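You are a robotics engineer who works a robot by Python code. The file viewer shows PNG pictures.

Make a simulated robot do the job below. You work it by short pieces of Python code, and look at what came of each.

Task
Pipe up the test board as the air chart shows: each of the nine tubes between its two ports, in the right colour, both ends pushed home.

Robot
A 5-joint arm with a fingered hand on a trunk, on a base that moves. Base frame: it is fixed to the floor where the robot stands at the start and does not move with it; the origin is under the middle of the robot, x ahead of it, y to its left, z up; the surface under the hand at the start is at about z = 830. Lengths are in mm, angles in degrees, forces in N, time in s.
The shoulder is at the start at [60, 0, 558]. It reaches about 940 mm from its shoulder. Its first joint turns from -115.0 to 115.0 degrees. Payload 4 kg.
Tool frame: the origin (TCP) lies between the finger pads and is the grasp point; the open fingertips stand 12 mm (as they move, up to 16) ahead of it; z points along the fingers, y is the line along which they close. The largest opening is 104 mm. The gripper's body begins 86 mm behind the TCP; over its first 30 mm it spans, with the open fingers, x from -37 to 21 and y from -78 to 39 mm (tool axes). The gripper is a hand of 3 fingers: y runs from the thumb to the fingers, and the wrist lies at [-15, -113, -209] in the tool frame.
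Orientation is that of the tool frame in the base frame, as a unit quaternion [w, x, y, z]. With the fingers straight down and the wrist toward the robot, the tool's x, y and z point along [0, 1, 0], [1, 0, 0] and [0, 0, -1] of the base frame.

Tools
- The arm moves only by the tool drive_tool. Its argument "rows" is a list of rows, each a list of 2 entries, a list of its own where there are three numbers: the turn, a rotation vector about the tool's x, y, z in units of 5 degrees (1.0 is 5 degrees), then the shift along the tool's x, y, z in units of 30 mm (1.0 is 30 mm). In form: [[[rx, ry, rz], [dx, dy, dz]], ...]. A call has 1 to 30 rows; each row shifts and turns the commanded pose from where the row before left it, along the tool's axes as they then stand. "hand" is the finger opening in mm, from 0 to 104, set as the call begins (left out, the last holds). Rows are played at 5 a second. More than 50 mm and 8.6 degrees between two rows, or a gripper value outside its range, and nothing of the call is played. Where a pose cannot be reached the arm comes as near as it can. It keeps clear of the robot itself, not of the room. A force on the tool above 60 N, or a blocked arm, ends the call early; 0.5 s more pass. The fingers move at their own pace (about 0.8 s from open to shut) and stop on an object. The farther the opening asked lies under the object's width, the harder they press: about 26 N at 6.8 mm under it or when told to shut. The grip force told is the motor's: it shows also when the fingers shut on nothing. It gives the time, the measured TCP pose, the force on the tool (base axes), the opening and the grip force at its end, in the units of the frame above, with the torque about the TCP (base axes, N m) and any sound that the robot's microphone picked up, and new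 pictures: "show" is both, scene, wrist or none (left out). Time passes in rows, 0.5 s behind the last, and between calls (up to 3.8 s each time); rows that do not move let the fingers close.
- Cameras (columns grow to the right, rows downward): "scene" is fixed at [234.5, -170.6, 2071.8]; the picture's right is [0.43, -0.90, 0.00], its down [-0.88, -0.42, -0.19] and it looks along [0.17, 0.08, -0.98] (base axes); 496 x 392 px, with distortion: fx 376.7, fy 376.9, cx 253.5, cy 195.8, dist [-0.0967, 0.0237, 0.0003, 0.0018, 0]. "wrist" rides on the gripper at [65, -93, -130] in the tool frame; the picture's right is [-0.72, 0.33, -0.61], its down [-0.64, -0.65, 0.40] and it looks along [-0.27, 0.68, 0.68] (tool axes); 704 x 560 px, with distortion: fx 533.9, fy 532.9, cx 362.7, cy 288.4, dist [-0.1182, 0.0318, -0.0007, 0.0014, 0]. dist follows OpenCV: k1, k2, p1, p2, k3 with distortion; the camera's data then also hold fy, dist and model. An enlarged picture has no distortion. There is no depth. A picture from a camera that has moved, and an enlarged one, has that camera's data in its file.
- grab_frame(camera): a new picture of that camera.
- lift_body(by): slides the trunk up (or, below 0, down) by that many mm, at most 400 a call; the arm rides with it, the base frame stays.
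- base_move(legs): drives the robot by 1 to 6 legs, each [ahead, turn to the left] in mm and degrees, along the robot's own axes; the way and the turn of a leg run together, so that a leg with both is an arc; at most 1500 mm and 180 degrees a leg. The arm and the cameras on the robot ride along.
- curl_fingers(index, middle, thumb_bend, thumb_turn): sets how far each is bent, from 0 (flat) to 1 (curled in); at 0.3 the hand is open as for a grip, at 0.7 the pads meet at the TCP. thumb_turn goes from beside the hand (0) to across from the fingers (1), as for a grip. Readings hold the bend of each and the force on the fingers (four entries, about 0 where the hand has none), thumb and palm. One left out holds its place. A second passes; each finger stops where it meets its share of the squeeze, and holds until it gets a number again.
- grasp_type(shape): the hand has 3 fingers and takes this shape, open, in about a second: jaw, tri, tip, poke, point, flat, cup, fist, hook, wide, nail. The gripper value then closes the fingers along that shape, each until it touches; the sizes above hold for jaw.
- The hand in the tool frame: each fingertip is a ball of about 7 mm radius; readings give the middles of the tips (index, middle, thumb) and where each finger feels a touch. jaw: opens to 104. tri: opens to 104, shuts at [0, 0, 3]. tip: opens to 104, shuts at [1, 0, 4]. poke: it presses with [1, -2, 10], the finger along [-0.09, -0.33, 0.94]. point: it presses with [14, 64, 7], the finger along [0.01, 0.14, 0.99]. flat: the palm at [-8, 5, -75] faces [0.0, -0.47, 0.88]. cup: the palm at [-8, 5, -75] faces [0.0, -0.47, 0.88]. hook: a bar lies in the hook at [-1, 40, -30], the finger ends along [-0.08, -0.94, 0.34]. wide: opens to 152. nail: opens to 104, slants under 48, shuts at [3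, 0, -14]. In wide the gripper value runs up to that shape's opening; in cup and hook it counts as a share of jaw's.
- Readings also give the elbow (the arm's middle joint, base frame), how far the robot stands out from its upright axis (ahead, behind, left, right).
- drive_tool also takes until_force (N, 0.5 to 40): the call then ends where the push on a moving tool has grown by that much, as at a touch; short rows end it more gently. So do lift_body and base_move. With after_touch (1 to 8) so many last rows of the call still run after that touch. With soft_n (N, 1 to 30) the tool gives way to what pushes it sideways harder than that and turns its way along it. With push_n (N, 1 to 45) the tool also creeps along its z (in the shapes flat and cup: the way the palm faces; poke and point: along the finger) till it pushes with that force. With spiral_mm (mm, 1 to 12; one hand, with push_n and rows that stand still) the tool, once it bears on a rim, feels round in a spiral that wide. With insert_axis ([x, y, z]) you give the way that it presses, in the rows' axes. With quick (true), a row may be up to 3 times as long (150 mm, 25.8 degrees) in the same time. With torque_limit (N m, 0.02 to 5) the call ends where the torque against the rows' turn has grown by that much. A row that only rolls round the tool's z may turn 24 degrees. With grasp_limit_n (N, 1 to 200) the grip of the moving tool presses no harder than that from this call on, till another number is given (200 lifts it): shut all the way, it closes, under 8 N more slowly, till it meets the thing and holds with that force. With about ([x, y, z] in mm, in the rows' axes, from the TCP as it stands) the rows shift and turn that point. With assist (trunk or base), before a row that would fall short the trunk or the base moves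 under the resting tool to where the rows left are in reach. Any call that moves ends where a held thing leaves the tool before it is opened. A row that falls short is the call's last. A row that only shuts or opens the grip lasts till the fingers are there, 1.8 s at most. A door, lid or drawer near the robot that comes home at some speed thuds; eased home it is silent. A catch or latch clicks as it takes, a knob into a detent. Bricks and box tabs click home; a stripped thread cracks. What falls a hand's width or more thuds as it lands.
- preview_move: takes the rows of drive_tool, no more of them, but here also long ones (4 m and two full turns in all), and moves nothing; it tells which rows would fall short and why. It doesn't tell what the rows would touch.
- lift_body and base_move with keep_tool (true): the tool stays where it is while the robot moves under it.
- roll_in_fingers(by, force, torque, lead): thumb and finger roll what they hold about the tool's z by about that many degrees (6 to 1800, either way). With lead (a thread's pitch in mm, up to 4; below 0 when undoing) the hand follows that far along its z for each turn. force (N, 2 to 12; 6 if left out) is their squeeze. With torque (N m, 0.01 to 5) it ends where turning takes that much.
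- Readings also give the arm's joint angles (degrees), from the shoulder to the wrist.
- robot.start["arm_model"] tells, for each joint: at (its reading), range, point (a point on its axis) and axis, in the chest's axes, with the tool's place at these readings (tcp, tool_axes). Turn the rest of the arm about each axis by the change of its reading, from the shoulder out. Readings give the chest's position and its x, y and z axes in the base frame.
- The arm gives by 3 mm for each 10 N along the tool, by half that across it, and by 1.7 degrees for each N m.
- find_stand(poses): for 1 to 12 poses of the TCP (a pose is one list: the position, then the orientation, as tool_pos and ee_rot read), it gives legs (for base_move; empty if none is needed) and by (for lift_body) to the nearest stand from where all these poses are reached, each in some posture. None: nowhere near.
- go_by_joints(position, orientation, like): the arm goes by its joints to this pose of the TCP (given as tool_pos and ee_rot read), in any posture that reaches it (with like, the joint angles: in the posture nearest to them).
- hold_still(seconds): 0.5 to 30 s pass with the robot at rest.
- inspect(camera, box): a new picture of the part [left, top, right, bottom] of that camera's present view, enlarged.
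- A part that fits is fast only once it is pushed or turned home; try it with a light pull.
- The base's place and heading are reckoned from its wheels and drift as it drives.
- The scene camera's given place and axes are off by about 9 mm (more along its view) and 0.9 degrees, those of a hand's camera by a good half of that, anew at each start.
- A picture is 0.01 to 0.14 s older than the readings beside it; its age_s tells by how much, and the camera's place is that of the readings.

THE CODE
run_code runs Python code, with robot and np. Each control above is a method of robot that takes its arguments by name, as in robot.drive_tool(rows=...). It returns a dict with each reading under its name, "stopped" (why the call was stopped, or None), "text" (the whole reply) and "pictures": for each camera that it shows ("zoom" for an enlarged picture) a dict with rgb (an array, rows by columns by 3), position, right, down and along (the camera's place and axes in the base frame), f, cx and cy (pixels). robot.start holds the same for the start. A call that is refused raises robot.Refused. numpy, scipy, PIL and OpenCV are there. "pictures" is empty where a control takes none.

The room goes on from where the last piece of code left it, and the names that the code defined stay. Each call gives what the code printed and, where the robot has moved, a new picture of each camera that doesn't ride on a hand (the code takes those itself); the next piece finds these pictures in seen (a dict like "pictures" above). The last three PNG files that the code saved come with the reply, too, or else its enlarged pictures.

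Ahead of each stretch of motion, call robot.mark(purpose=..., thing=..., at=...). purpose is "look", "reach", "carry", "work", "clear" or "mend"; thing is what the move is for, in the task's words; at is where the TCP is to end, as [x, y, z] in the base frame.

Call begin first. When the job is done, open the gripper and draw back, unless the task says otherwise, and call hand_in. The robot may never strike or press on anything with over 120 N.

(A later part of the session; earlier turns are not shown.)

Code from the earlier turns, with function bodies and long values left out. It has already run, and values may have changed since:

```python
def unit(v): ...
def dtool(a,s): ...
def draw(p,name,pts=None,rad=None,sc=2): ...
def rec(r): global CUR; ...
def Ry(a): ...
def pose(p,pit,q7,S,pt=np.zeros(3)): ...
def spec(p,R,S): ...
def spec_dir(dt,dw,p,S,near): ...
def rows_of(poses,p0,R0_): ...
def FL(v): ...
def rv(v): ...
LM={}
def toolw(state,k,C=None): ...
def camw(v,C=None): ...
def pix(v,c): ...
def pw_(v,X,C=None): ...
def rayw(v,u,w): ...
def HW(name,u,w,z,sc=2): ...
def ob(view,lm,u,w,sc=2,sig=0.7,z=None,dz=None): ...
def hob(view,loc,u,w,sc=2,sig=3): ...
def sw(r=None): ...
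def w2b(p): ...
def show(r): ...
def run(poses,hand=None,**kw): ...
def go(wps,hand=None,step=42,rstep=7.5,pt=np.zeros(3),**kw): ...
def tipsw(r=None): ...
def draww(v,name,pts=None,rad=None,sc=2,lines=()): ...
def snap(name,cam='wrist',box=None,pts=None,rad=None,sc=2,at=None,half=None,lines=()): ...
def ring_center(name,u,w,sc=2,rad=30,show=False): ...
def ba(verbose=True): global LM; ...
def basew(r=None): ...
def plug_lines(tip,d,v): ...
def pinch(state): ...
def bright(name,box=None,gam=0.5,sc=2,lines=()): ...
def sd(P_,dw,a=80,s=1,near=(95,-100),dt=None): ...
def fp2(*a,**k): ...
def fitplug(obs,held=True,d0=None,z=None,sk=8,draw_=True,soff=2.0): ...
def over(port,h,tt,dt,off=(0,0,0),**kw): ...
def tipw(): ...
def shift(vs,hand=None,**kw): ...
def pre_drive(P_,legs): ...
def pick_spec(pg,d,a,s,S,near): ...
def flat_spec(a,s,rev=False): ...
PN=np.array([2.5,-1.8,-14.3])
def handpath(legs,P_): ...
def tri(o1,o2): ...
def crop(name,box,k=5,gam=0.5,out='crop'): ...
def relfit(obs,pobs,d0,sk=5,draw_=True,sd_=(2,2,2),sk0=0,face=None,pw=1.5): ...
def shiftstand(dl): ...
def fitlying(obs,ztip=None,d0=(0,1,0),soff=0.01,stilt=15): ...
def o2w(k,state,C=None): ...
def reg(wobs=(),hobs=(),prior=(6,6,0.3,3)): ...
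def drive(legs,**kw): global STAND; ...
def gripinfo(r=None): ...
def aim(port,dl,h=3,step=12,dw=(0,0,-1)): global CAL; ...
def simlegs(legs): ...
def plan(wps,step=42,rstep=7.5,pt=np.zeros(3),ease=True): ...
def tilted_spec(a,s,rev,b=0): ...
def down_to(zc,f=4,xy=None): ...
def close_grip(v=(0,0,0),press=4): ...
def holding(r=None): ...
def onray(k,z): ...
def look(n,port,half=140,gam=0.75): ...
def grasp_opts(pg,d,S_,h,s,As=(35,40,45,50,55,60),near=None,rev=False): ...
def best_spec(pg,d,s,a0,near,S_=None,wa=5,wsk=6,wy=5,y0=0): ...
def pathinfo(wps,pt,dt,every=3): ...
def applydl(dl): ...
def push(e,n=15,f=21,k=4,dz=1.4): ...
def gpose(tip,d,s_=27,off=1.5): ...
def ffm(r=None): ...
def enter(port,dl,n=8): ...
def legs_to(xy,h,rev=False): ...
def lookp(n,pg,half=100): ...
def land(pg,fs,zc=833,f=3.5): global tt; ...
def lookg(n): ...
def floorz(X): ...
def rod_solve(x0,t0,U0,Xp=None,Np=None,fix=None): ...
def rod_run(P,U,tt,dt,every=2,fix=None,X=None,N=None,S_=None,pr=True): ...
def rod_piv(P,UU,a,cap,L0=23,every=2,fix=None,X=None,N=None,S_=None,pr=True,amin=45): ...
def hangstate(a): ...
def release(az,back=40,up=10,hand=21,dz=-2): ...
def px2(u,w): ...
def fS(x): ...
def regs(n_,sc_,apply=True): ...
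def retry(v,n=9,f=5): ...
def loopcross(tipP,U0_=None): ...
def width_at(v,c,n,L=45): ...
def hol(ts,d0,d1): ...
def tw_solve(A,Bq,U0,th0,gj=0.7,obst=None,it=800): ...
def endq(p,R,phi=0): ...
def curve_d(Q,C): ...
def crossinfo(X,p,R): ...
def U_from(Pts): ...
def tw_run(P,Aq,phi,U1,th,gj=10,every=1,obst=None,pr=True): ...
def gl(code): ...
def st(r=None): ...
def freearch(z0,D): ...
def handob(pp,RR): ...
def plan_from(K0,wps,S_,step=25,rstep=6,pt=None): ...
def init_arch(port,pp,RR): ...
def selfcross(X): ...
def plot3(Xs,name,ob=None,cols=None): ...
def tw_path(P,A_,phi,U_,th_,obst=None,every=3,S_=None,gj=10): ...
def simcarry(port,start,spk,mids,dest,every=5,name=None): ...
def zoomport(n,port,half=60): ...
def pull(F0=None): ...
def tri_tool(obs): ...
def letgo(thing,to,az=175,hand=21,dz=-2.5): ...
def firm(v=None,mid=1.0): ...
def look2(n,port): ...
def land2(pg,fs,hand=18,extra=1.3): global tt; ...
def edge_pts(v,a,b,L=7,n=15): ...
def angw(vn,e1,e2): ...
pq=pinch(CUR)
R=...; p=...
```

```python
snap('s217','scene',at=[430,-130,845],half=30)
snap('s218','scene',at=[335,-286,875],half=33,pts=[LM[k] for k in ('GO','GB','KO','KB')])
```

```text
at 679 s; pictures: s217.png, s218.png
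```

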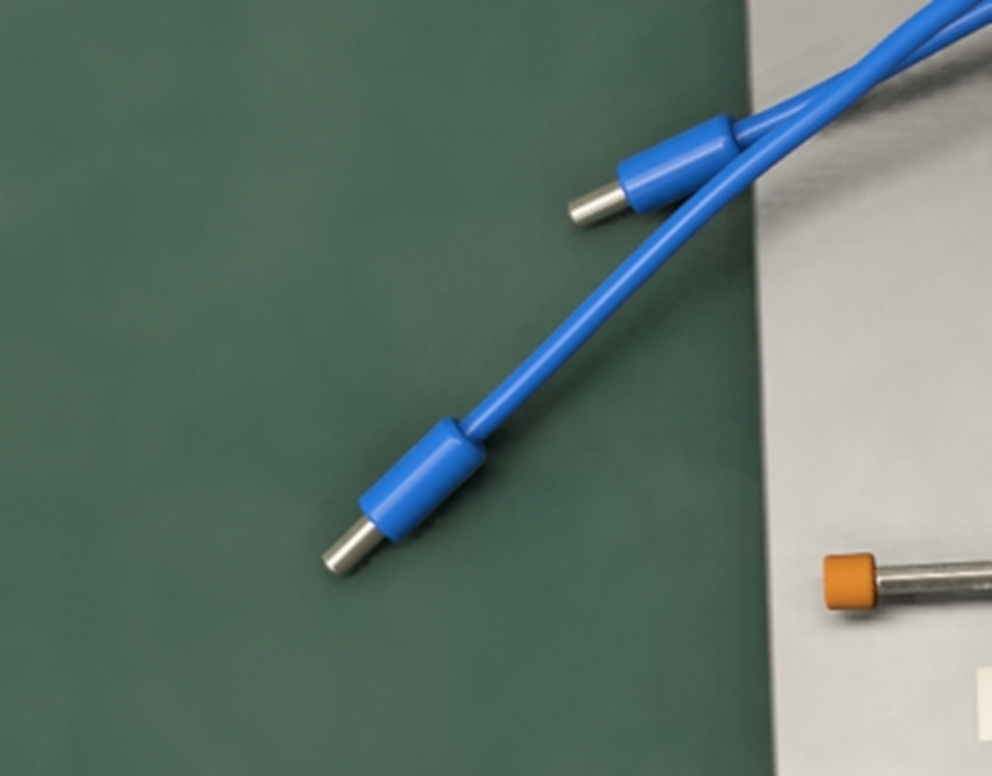

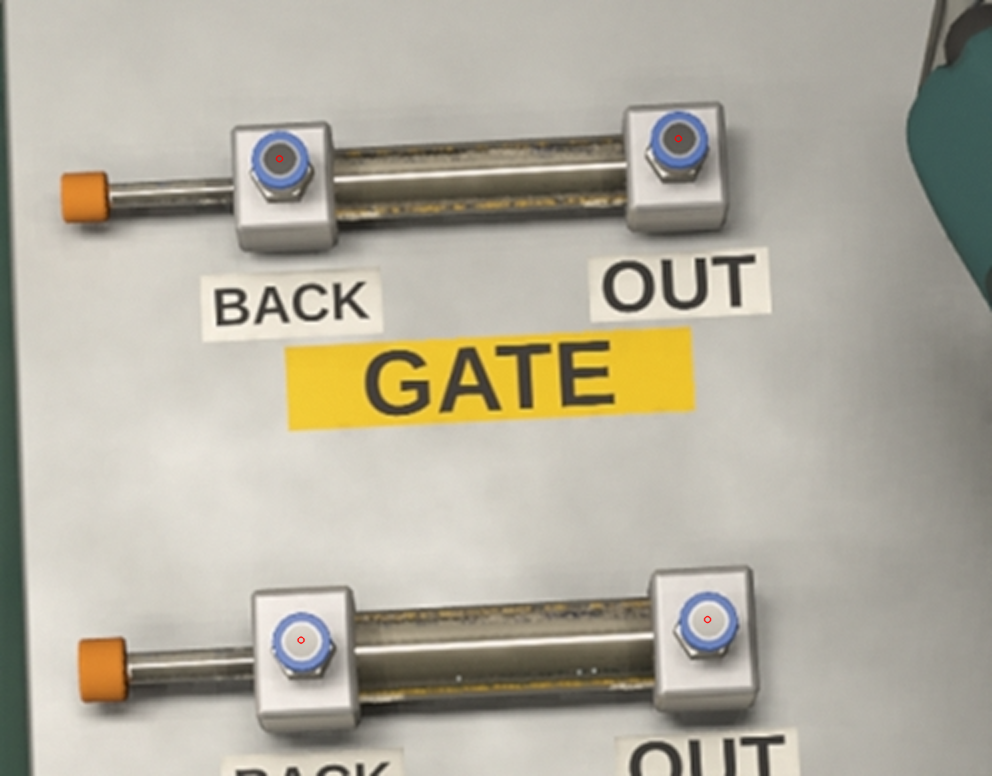

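```python
tip,d=fitlying([('s217',0,331,567,2),('s217',14,379,521,2),('s217',40,466,436,2)],ztip=831,d0=(-0.7,0.7,-0.15),stilt=8)
pg=gpose(tip,d,29,0); p,R,S,hd=sw(); print(pg,S)
for a0,wy,y0 in ((55,1,0),(62,1,0),(62,1,3),(70,1,0)): fs=best_spec(pg,d,1,a0,(138,33),wy=wy,wa=0.5,y0=y0); RR=pose(pg,*fs,S,PN)[1]; print('   y az %.0f finger el %.0f'%(np.degrees(np.arctan2(RR[1,1],RR[0,1])),np.degrees(np.arcsin(RR[2,2]))))
```

```text
cost 2.3 tip [397.9 -92.3 834. ] az 128.4 elev -15.5 centre [ 414.1 -112.6  841.2] woff [ 0.  0. -0.]
[ 415.3 -114.2  841.8] [-187.9 -418.6 1130.9]
spec [140.6  25.6] a, skew, y tilt [ 55.2 -32.6  -0.5] q [42.8 56.7 86.3 -2.4 25.6] cam [324.  -91.9 973.7] wrist [ 310.6 -192.4 1025.3]
   y az 4 finger el -74
spec [142.2  16.9] a, skew, y tilt [ 62.2 -26.   -0.4] q [42.5 57.  84.3  0.9 16.9] cam [319.2 -90.8 970.1] wrist [ 317.1 -186.7 1031.2]
   y az 11 finger el -80
spec [139.   17.8] a, skew, y tilt [ 62.2 -27.6   2.6] q [42.6 56.6 86.9 -4.5 17.8] cam [313.6 -93.6 966.2] wrist [ 307.5 -191.4 1023.9]
   y az 10 finger el -78
spec [143.1   5.8] a, skew, y tilt [ 70.1 -17.3  -0.3] q [42.1 57.3 82.7  3.2  5.8] cam [311.3 -92.7 964. ] wrist [ 321.7 -180.4 1035.7]
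   y az 20 finger el -87
at 679 s; pictures: none, as the robot has not moved
```

```python
fs=best_spec(pg,d,1,54.5,(138,33),wy=1,wa=0.5)
robot.mark(purpose='reach',thing='blue tube 1A-GATE OUT, second plug',at=w2b(pg))
wps=[([368,-390,968],121,-52),([362,-280,965],128,-18),([392,-165,925],137,18),(pg+[0,0,32],*fs)]
r=go(wps,pt=PN,hand=26)
lookp(219,pg)
```

```text
spec [140.5  26.2] a, skew, y tilt [ 54.7 -33.1  -0.5] q [42.8 56.7 86.4 -2.6 26.2] cam [324.2 -92.1 973.9] wrist [ 310.1 -192.8 1024.8]
t 682.2 stop None | p [ 415.7 -113.8  858.7] spec [140.9  26.1] F [-0.6  0.8 -0.1] M [ -5.  -9. -10.] gap 25.6 grip 0.1 ff [0.0, 0.0, 0.0, 0.0, 0.1, 0.1]
   > joints allow a turn about the tool's z of: [0.0, 0.0]
at 682 s; pictures: scene, w219b.png, s219.png
```

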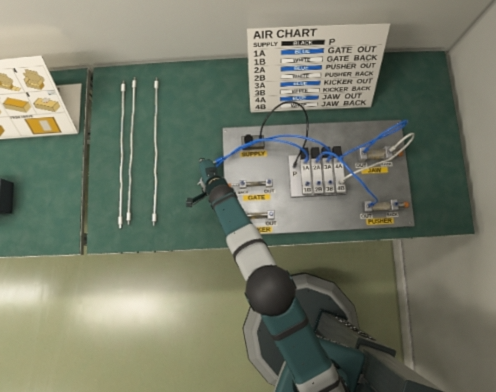

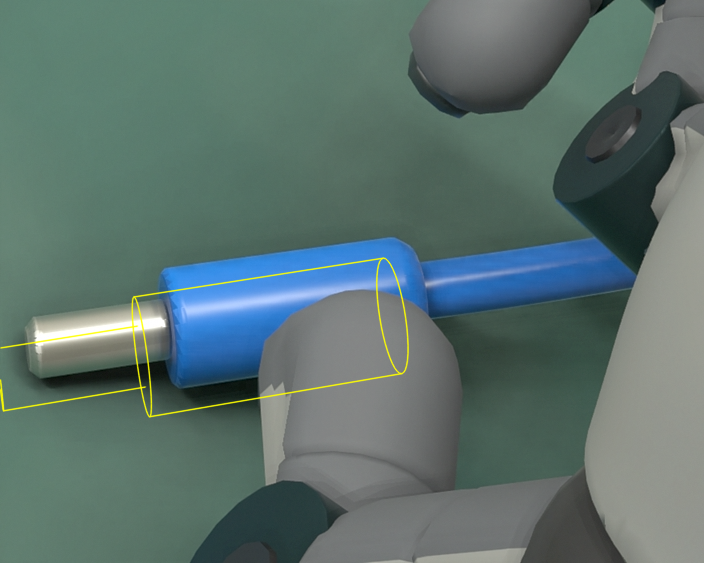

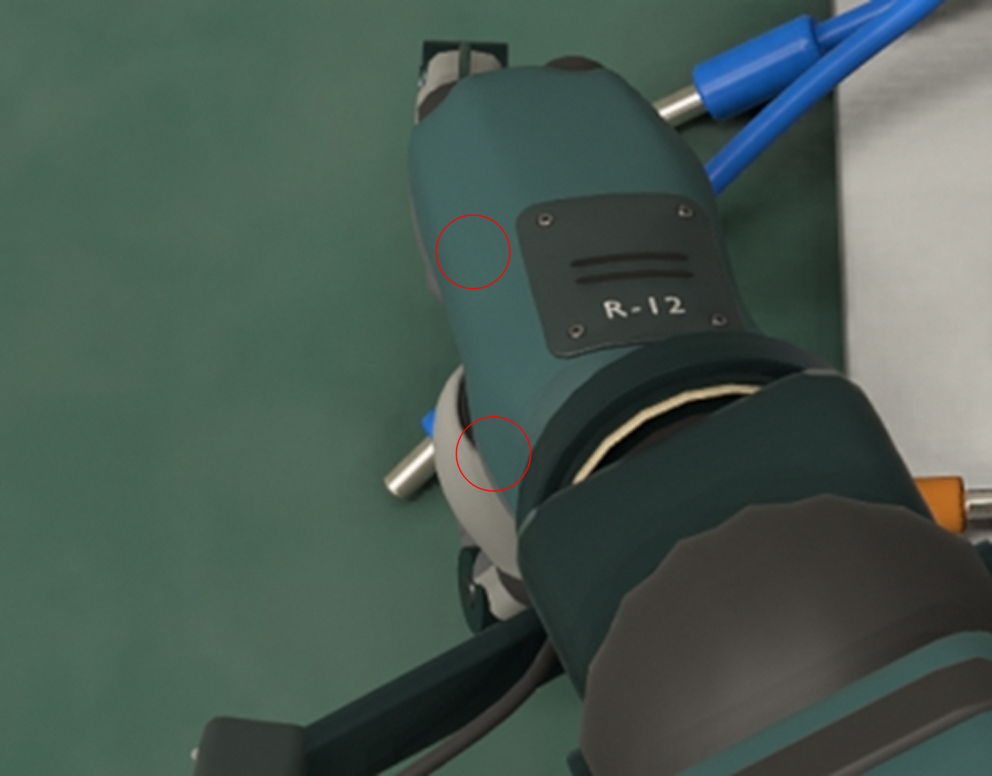

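```python
regs('s219',{0:(545,219),1:(685,211),2:(576,331),3:(719,320)},apply=False)
tip,d=fitlying([('s219',0,393,491,2),('s217',14,379,521,2),('s217',40,466,436,2),('w219',0,32,348,1),('w219',14,170,330,1),('w219',40,413,292,1)],ztip=831,d0=d,soff=3)
reg([('w219',tip,32,348,1),('w219',tip-14*d,170,330,1),('w219',tip-40*d,413,292,1)],prior=(4,4,0.01,1.2))
pg=gpose(tip,d,29,0)+[-1.5,0,0]
r=land2(pg,fs,hand=24); lookg(220)
```

```text
screws: hand shift [-5.8  3. ] res [-0.6  0.8 -0.8 -0.2  0.5 -0.3  0.9 -0.2]
cost 3.1 tip [397.8 -92.2 834. ] az 128.4 elev -14.1 centre [ 414.1 -112.7  840.6] woff [ 4.  -1.2  1. ]
reg: hand moved by [-4.3  1.1 -0.1] stand [-18.5   3.9  -0.8   0.4] res [-0.2  0.3 -0.1 -0.2  0.1 -0. ]
t 683.2 stop None | p [ 416.1 -111.7  833.6] spec [140.2  26.1] F [-0.8  0.4  0.6] M [-5. -9.  0.] gap 24.4 grip 0.1 ff [0.0, 0.0, 0.1, 0.1, 0.1, 0.0]
   > joints allow a turn about the tool's z of: [0.0, 0.0]
t 684.9 stop stopped in row 6: the force on the tool changed by as much as was asked; the commanded pose now lies on the row's line, as far along as the tool got | p [ 415.4 -112.1  822.6] spec [140.1  26.1] F [0.1 0.6 1.4] M [ -6. -31. -20.] gap 24.3 grip 0.0 ff [0.9, 0.1, 0.0, 0.0, 0.4, 0.0]
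   > touch: [[-2.6, 13.9, -8.0], -, [-2.7, -21.9, -7.2]]
   > joints allow a turn about the tool's z of: [0.0, 0.0]
   > stopped in row 6: the force on the tool changed by as much as was asked; the commanded pose now lies on the row's line, as far along as the tool got
[[ 434.6 -112.9  836.8]
 [ 395.9 -115.9  837.2]] [ 413.7 -113.8  837. ]
at 685 s; pictures: scene, w220b.png, s220.png
```

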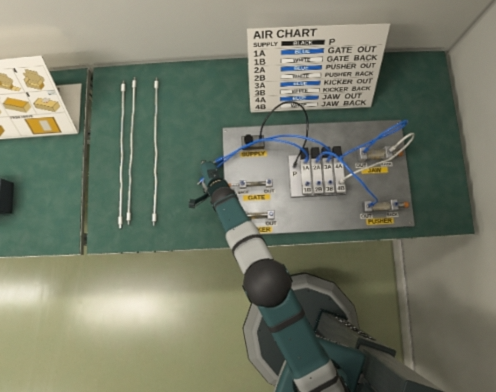

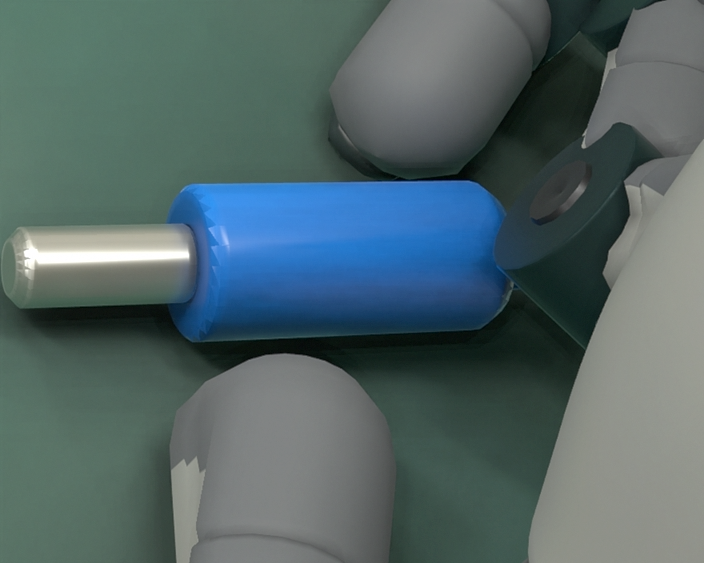

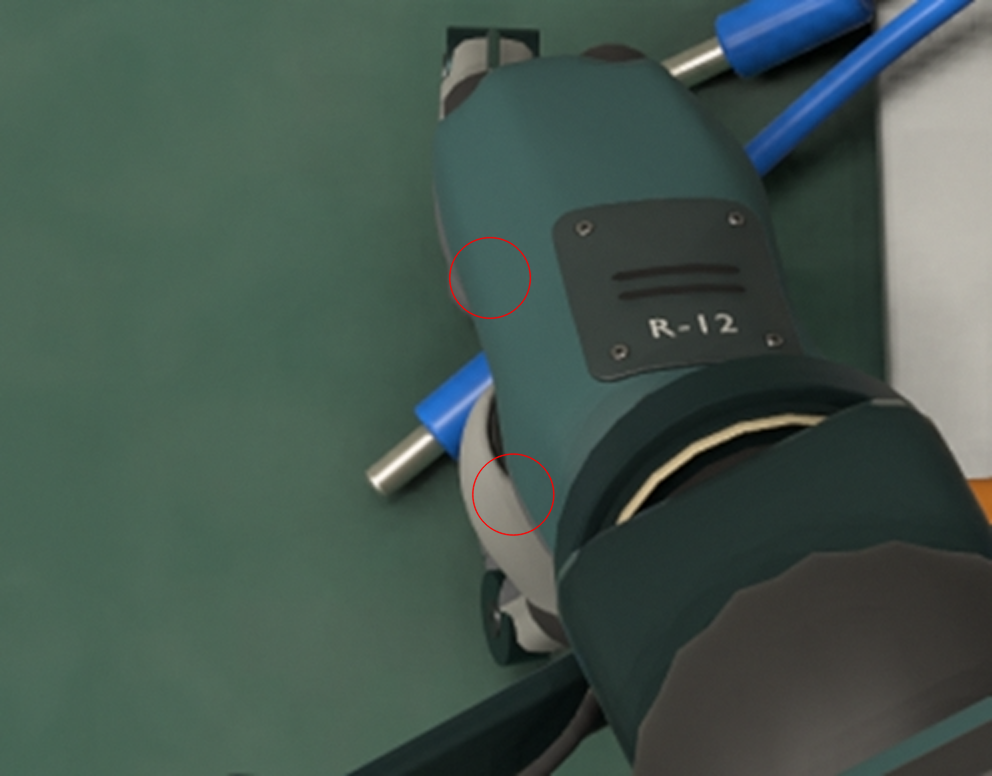

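```python
r=shift([[0,0.3,1],[-0.5,0.6,1.6],[-1,1,1.6],[-1,1,1.6],[-1,1,1.6]],hand=9); gripinfo(); lookg(221)
```

```text
t 686.4 stop None | p [ 415.5 -111.2  826.4] spec [140.1  26.2] F [ 1.1  0.6 -0.3] M [ -4.  14. -10.] gap 6.5 grip 4.3 ff [5.4, 0.0, 0.0, 0.0, 6.6, 0.0]
   > mean force: [-0.07, 0.35, -0.09]
   > touch: [[2.7, 2.7, -15.0], -, [3.3, -9.0, -14.3]]
   > joints allow a turn about the tool's z of: [0.0, 0.0]
686.4 gap 6.5 grip 4.3 ff 5.4 6.6 balls 19.0 touch-centre [ 0.4 -1.   1.4]
at 687 s; pictures: scene, w221b.png, s221.png
```

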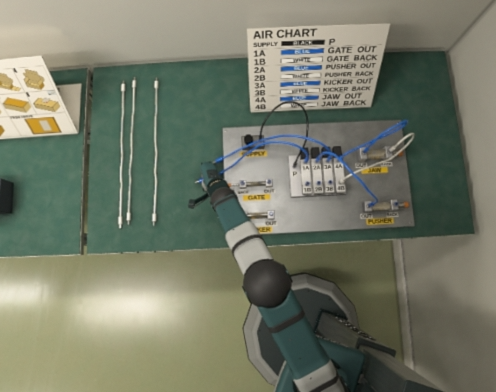

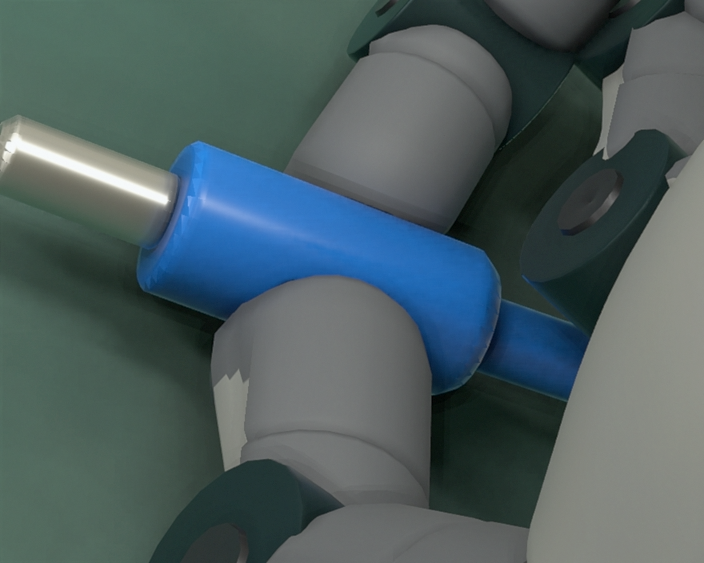

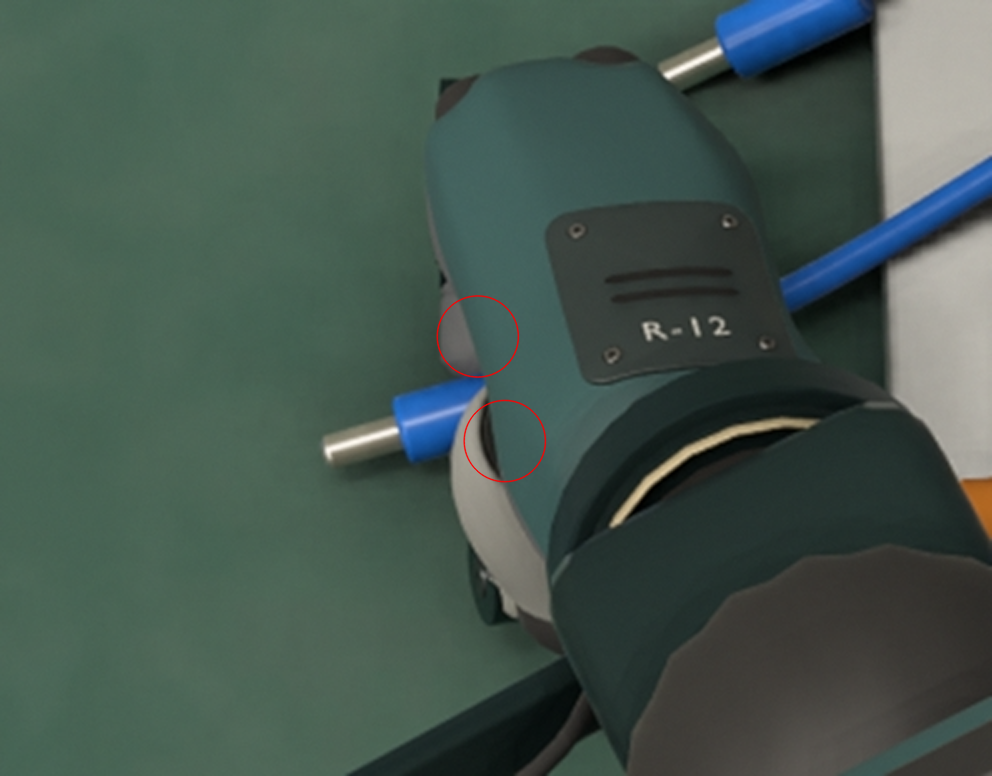

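```python
p,R,S,hd=sw(); pq=pinch(CUR); g=p+R@pq; s0=np.array(spec(p,R,S)); print(g,s0)
s1=np.array(flat_spec(57,1)); print(s1)
P=[pose(g+[0,0,-0.3*i],*(s0+(s1-s0)*i/4),S,pq) for i in range(1,5)]
r=run(P); gripinfo(); snap('w222',at=g,half=90,sc=None); bright('w222',sc=1,gam=0.8)
r=firm(); lookg(223)
```

```text
[ 412.4 -112.7  841.3] [140.1  26.2]
[132.1  47.2]
t 688.3 stop None | p [ 416.7 -108.   825.4] spec [132.   47.6] F [-1.2 -0.7  1.6] M [-34.  41.   0.] gap 9.1 grip 0.2 ff [0.5, 0.0, 0.0, 0.1, 2.6, 0.0]
   > touch: [[2.0, 2.5, -14.0], -, [1.7, -13.7, -9.7]]
   > joints allow a turn about the tool's z of: [0.0, 0.0]
688.3 gap 9.1 grip 0.2 ff 0.5 2.6 balls 24.3 touch-centre [-1.2 -2.3  3. ]
689.2 gap 5.2 grip 14.4 ff 9.7 11.7 balls 18.3 touch-centre [ 0.1 -0.   1.4]
689.8 gap 3.8 grip 19.4 ff 13.7 17.6 balls 18.9 touch-centre [-0.2 -0.6  1.8]
690.3 gap 3.0 grip 26.1 ff 21.6 24.4 balls 18.3 touch-centre [-0.5 -0.2  1.5]
691.4 gap 1.9 grip 22.3 ff 21.6 22.4 balls 16.9 touch-centre [-0.1 -0.6 -0.9]
at 691 s; pictures: scene, w222b.png, w223b.png, s223.png
```

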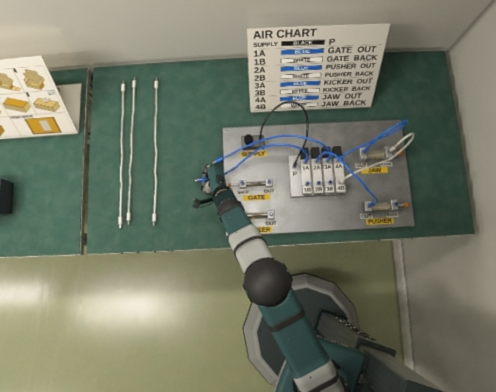

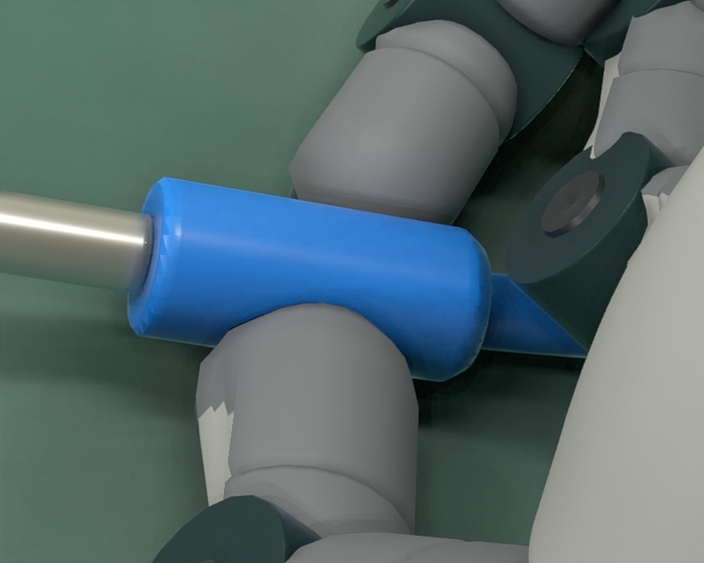

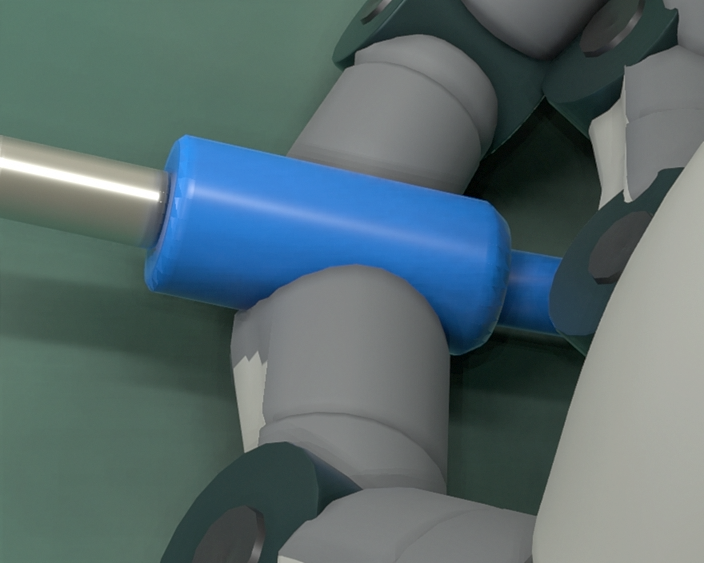

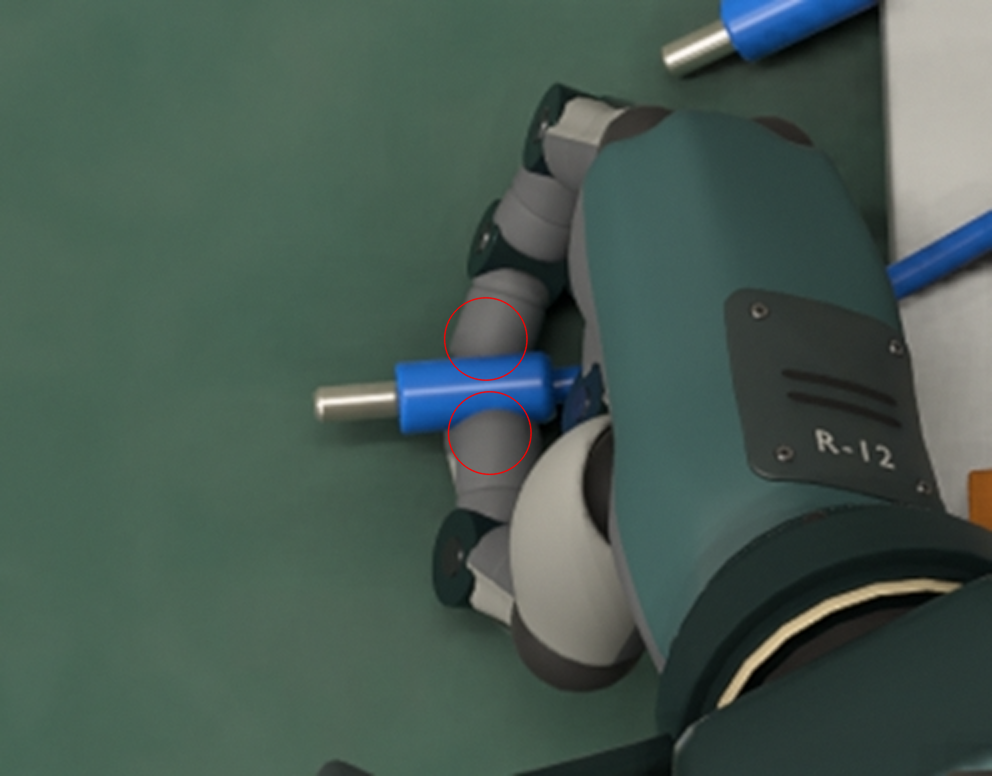

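```python
robot.mark(purpose='mend',thing='blue tube 1A-GATE OUT, second plug, grip anew',at=w2b(sw()[0]))
r=shift([[0,0,0],[0,0,0.8],[0,0,1.5],[0,0,1.5]],hand=16); gripinfo(); print(tipsw()[[0,2]]); lookg(224)
```

```text
t 692.6 stop None | p [ 417.  -107.7  826.9] spec [132.1  47.5] F [-0.   1.   1.3] M [-77. -38.  10.] gap 17.4 grip 2.5 ff [1.1, 0.0, 0.0, 0.1, 0.3, 0.0]
   > touch: [[-1.4, 11.1, -13.8], -, [8.0, -11.2, -8.3]]
   > joints allow a turn about the tool's z of: [0.0, 0.0]
692.6 gap 17.4 grip 2.5 ff 1.1 0.3 balls 31.0 touch-centre [0.6 0.  3.1]
[[ 431.1 -115.5  839.1]
 [ 400.5 -110.6  841.3]]
at 693 s; pictures: scene, w224b.png, s224.png
```

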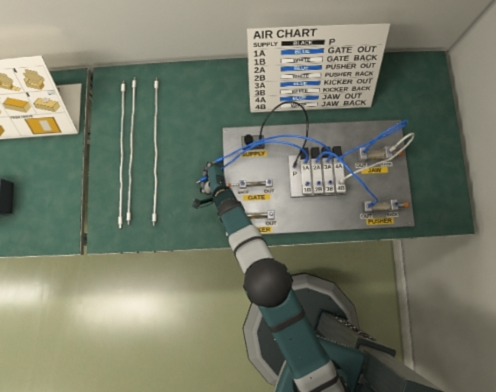

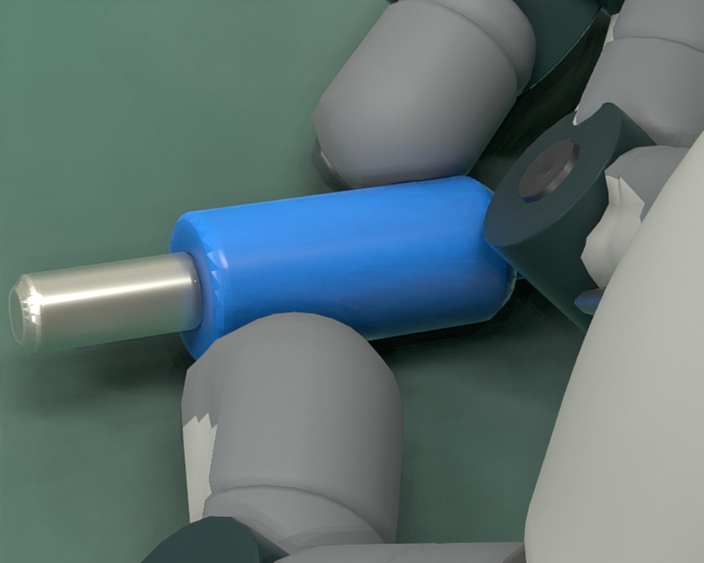

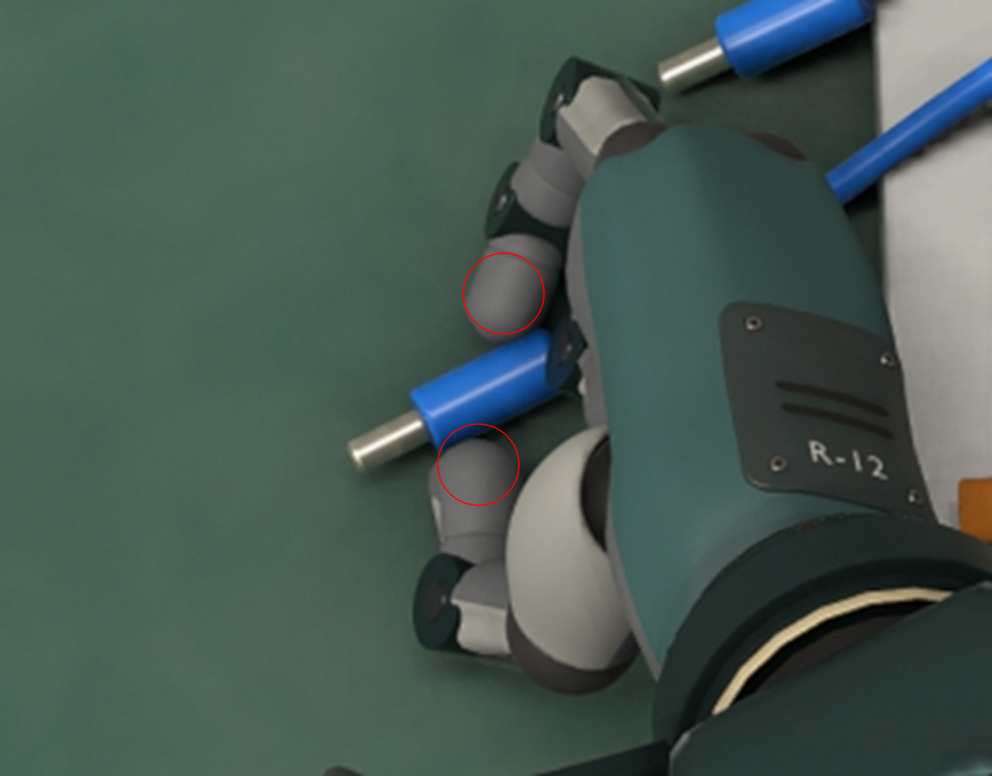

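```python
p,R,S,hd=sw(); g=p+R@PN; print(g); s0=np.array(spec(p,R,S)); s1=np.array([140.3,26.])
g1=np.array([414.0,-114.0,842.3])
P=[pose(g+(g1-g)*i/4+[0,0,0.7*np.sin(np.pi*i/4)],*(s0+(s1-s0)*i/4),S,PN) for i in range(1,5)]
r=run(P+[P[-1]]); print(tipsw()[[0,2]]); lookg(225)
```

```text
[ 414.1 -112.9  840.2]
t 693.8 stop stopped in row 4: the held thing left the tool; the commanded pose is now the measured one | p [ 415.3 -110.1  828.3] spec [136.4  35.6] F [ 0.2 -0.8 -0.2] M [-18.  10.  10.] gap 15.4 grip 0.1 ff [0.0, 0.0, 0.0, 0.0, 0.1, 0.0]
   > joints allow a turn about the tool's z of: [0.0, 0.0]
   > stopped in row 4: the held thing left the tool; the commanded pose is now the measured one
[[ 430.  -113.9  843.2]
 [ 399.4 -112.9  843.3]]
at 694 s; pictures: scene, w225b.png, s225.png
```

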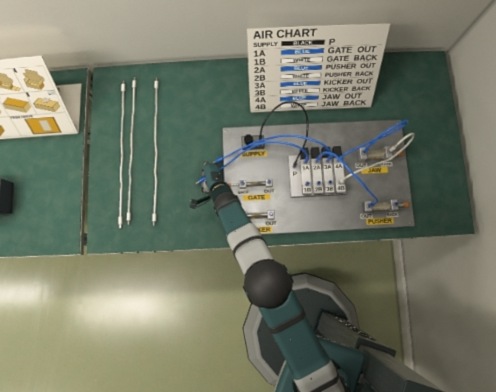

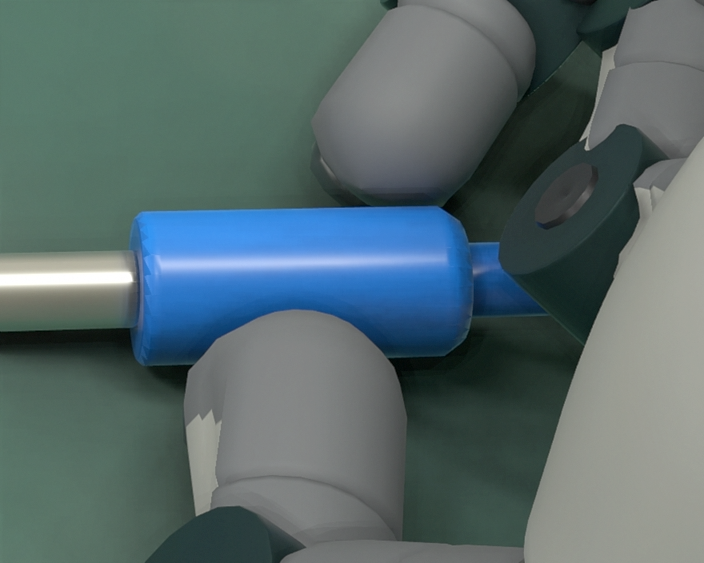

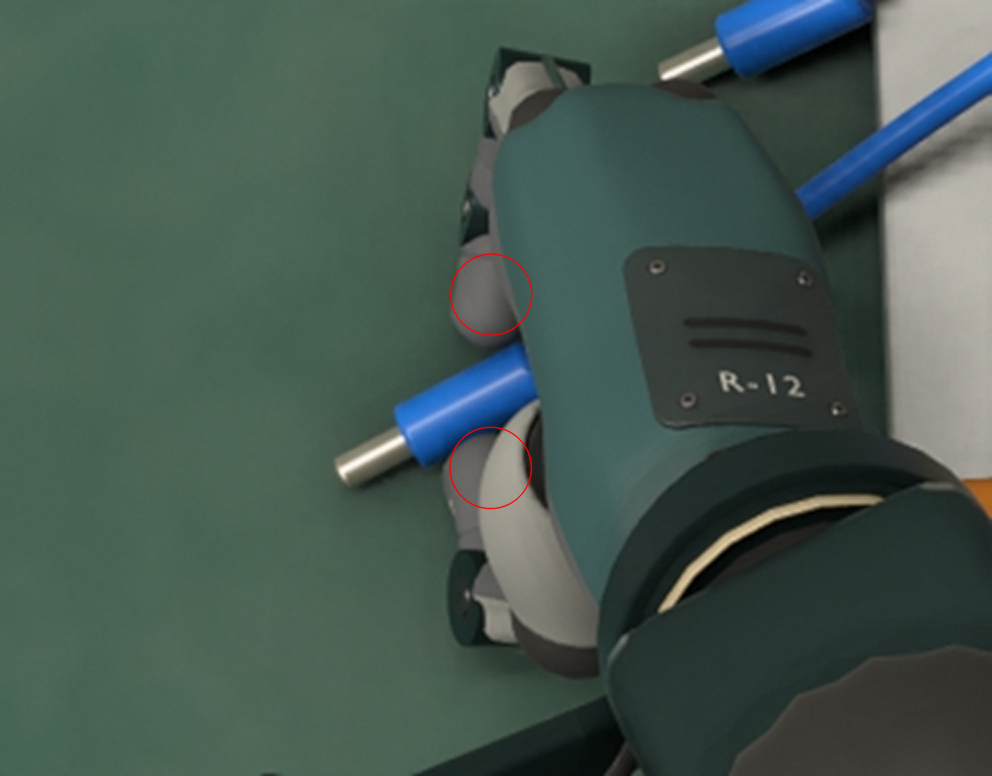

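```python
p,R,S,hd=sw(); g=p+R@PN; print(g); s0=np.array(spec(p,R,S)); s1=np.array([139.3,28.5]); g1=g+[-1.2,1.8,-1.3]
P=[pose(g+(g1-g)*i/2,*(s0+(s1-s0)*i/2),S,PN) for i in (1,2)]
r=run(P); r=shift([[0,0,0]]*3,hand=9); gripinfo(); print(tipsw()[[0,2]]); lookg(226)
```

```text
[ 413.1 -113.4  842.4]
t 694.6 stop None | p [ 413.5 -109.2  825.4] spec [139.2  28.3] F [-0.   0.4 -0.3] M [-12.  41.   0.] gap 16.0 grip 0.1 ff [0.0, 0.0, 0.0, 0.0, 0.0, 0.0]
   > joints allow a turn about the tool's z of: [0.0, 0.0]
t 696.1 stop None | p [ 413.8 -109.4  825.8] spec [139.   28.3] F [0.1 0.6 0.2] M [ 26. -37. -50.] gap 9.1 grip 2.7 ff [1.9, 0.1, 0.0, 0.0, 1.6, 0.1]
   > mean force: [-0.08, 0.21, 0.16]
   > touch: [[2.4, 5.8, -13.5], -, [2.2, -5.6, -13.9]]
   > joints allow a turn about the tool's z of: [0.0, 0.0]
696.1 gap 9.1 grip 2.7 ff 1.9 1.6 balls 22.4 touch-centre [-0.7  0.4  1.5]
[[ 424.5 -109.8  840.3]
 [ 402.4 -112.8  841.9]]
at 696 s; pictures: scene, w226b.png, s226.png
```

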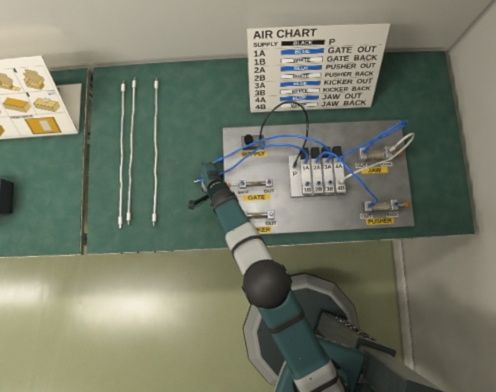

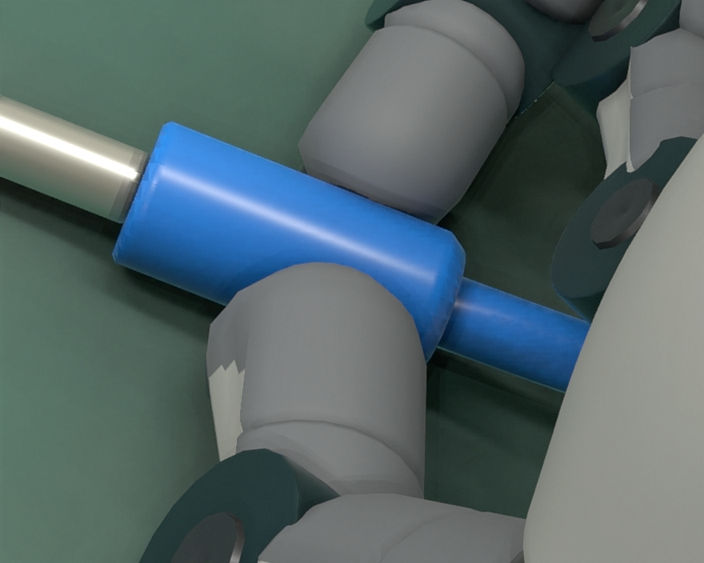

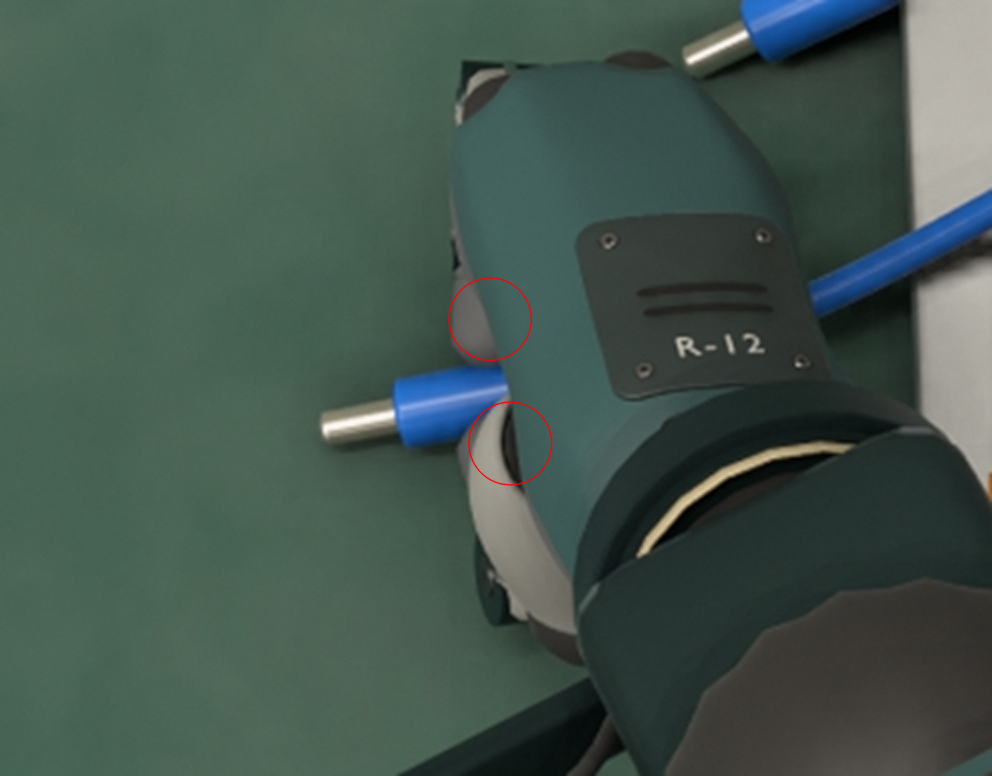

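```python
r=firm(); lookg(227)
```

```text
697.0 gap 7.9 grip 14.1 ff 10.1 9.1 balls 21.9 touch-centre [-0.1 -0.2  3. ]
697.6 gap 6.4 grip 17.2 ff 13.8 12.8 balls 19.1 touch-centre [0.4 0.8 3.1]
698.2 gap 6.2 grip 20.0 ff 15.2 14.6 balls 20.3 touch-centre [0.7 0.1 3.5]
698.7 gap 5.9 grip 22.5 ff 18.6 17.7 balls 20.7 touch-centre [-0.6  0.4  2.1]
699.7 gap 4.8 grip 19.4 ff 19.8 18.9 balls 21.0 touch-centre [0.5 0.7 2.2]
at 700 s; pictures: scene, w227b.png, s227.png
```

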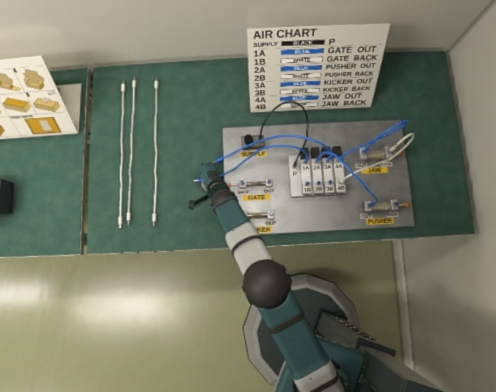

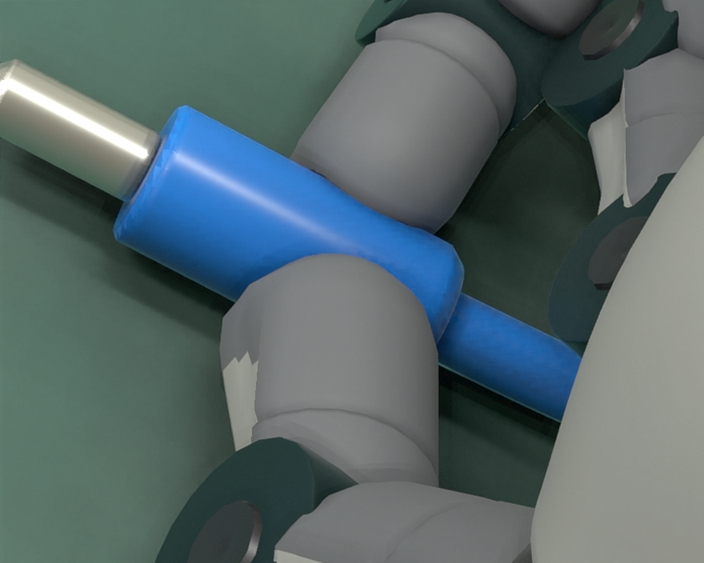

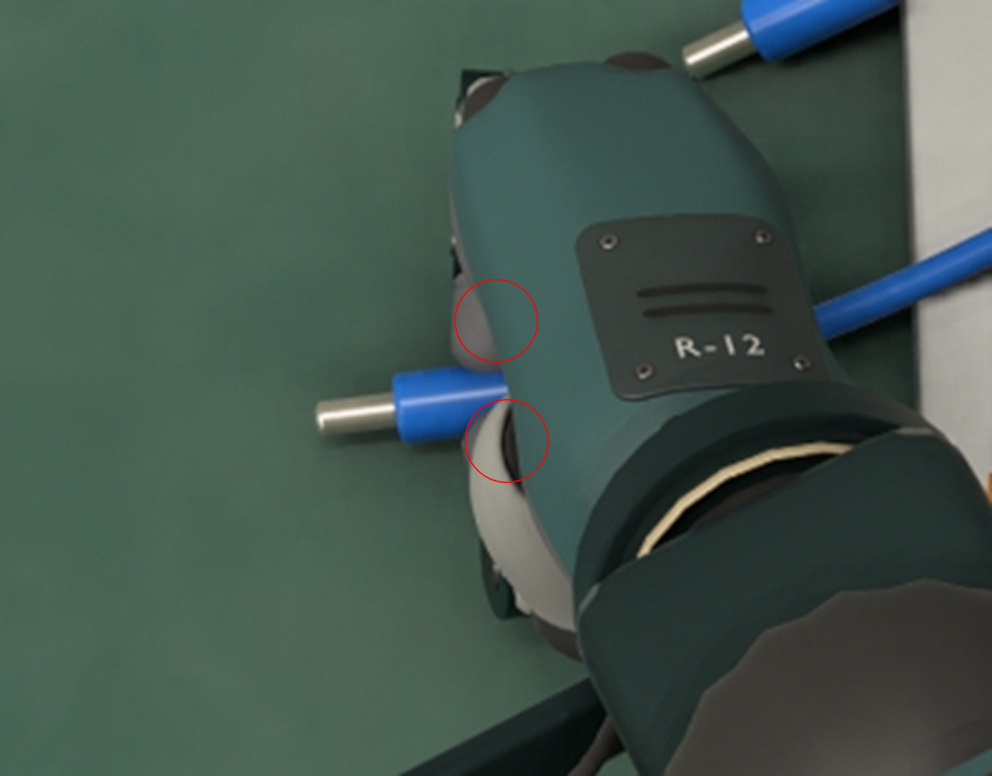

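```python
p,R,S,hd=sw(); A0=67; dt=dtool(A0,1); tt=pinch(CUR)+32*dt; t_=tipw()
applydl([3,-1,0])
w_=sd(LM['GO']+[0,0,24],(0,0,-1),dt=dt,near=(110,-72)); print(w_)
wps=[(t_+[3,-6,35],137,20),([400,-175,935],125,-15),([389,-290,928],112,-62),w_]
pathinfo(wps,tt,dt,2)
robot.mark(purpose='carry',thing='blue tube, second plug to GATE OUT',at=w2b(LM['GO']+[10,-8,50]))
r=go(wps,pt=tt,step=36); gripinfo()
look(228,'GO'); snap('w229',sc=1,pts=[LM[k] for k in ('GO','GB','KO','S','P','A1','B1')])
```

```text
(array([ 386.6, -329.1,  902. ]), np.float64(108.18278913407282), np.float64(-75.66978504083725))
pt [415.9 -88.3 879.6] spec [136.  17.] plug az 100 el -11 y az 11 el 6 cam [ 310. -102. 1007.] wr [ 302. -200. 1063.] J [43. 51. 91. -6.]
pt [ 409.  -124.9  916.7] spec [131.   2.] plug az 106 el -21 y az 21 el 12 cam [ 287. -138. 1028.] wr [ 282. -229. 1096.] J [ 45.  43.  99. -11.]
pt [ 400.5 -171.   934.8] spec [125. -13.] plug az 110 el -33 y az 31 el 16 cam [ 263. -183. 1027.] wr [ 256. -262. 1108.] J [ 48.  38. 107. -19.]
pt [ 396.2 -207.6  934.5] spec [121. -28.] plug az 113 el -45 y az 41 el 17 cam [ 249. -220. 1009.] wr [ 237. -284. 1102.] J [ 50.  36. 113. -27.]
pt [ 392.8 -242.8  932.7] spec [117. -43.] plug az 115 el -59 y az 50 el 14 cam [ 238. -257.  990.] wr [ 219. -303. 1092.] J [ 51.  35. 117. -35.]
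pt [ 389.8 -279.4  929.2] spec [113. -58.] plug az 117 el -73 y az 57 el 9 cam [ 230. -296.  969.] wr [ 200. -322. 1076.] J [ 53.  35. 122. -44.]
pt [ 387.1 -320.5  909.1] spec [109. -73.] plug az 117 el -87 y az 61 el 2 cam [ 224. -338.  933.] wr [ 182. -343. 1039.] J [ 56.  39. 125. -55.]
pt [ 386.6 -329.1  902. ] spec [108. -76.] plug az -38 el -90 y az 62 el -0 cam [ 223. -347.  923.] wr [ 179. -347. 1028.] J [ 56.  41. 125. -58.]
15 rows
t 703.2 stop None | p [ 396.1 -335.1  932.2] spec [108.6 -75.7] F [ 0.2  1.  -0.6] M [-27.  -8. -20.] gap 4.8 grip 19.5 ff [20.2, 0.1, 0.1, 0.1, 18.9, 0.0]
   > touch: [[3.4, 6.0, -12.0], -, [2.7, -4.8, -11.9]]
   > joints allow a turn about the tool's z of: [0.0, -30.0]
703.2 gap 4.8 grip 19.5 ff 20.2 18.9 balls 21.0 touch-centre [0.5 0.5 2.4]
at 703 s; pictures: scene, w228b.png, s228.png, w229.png
```

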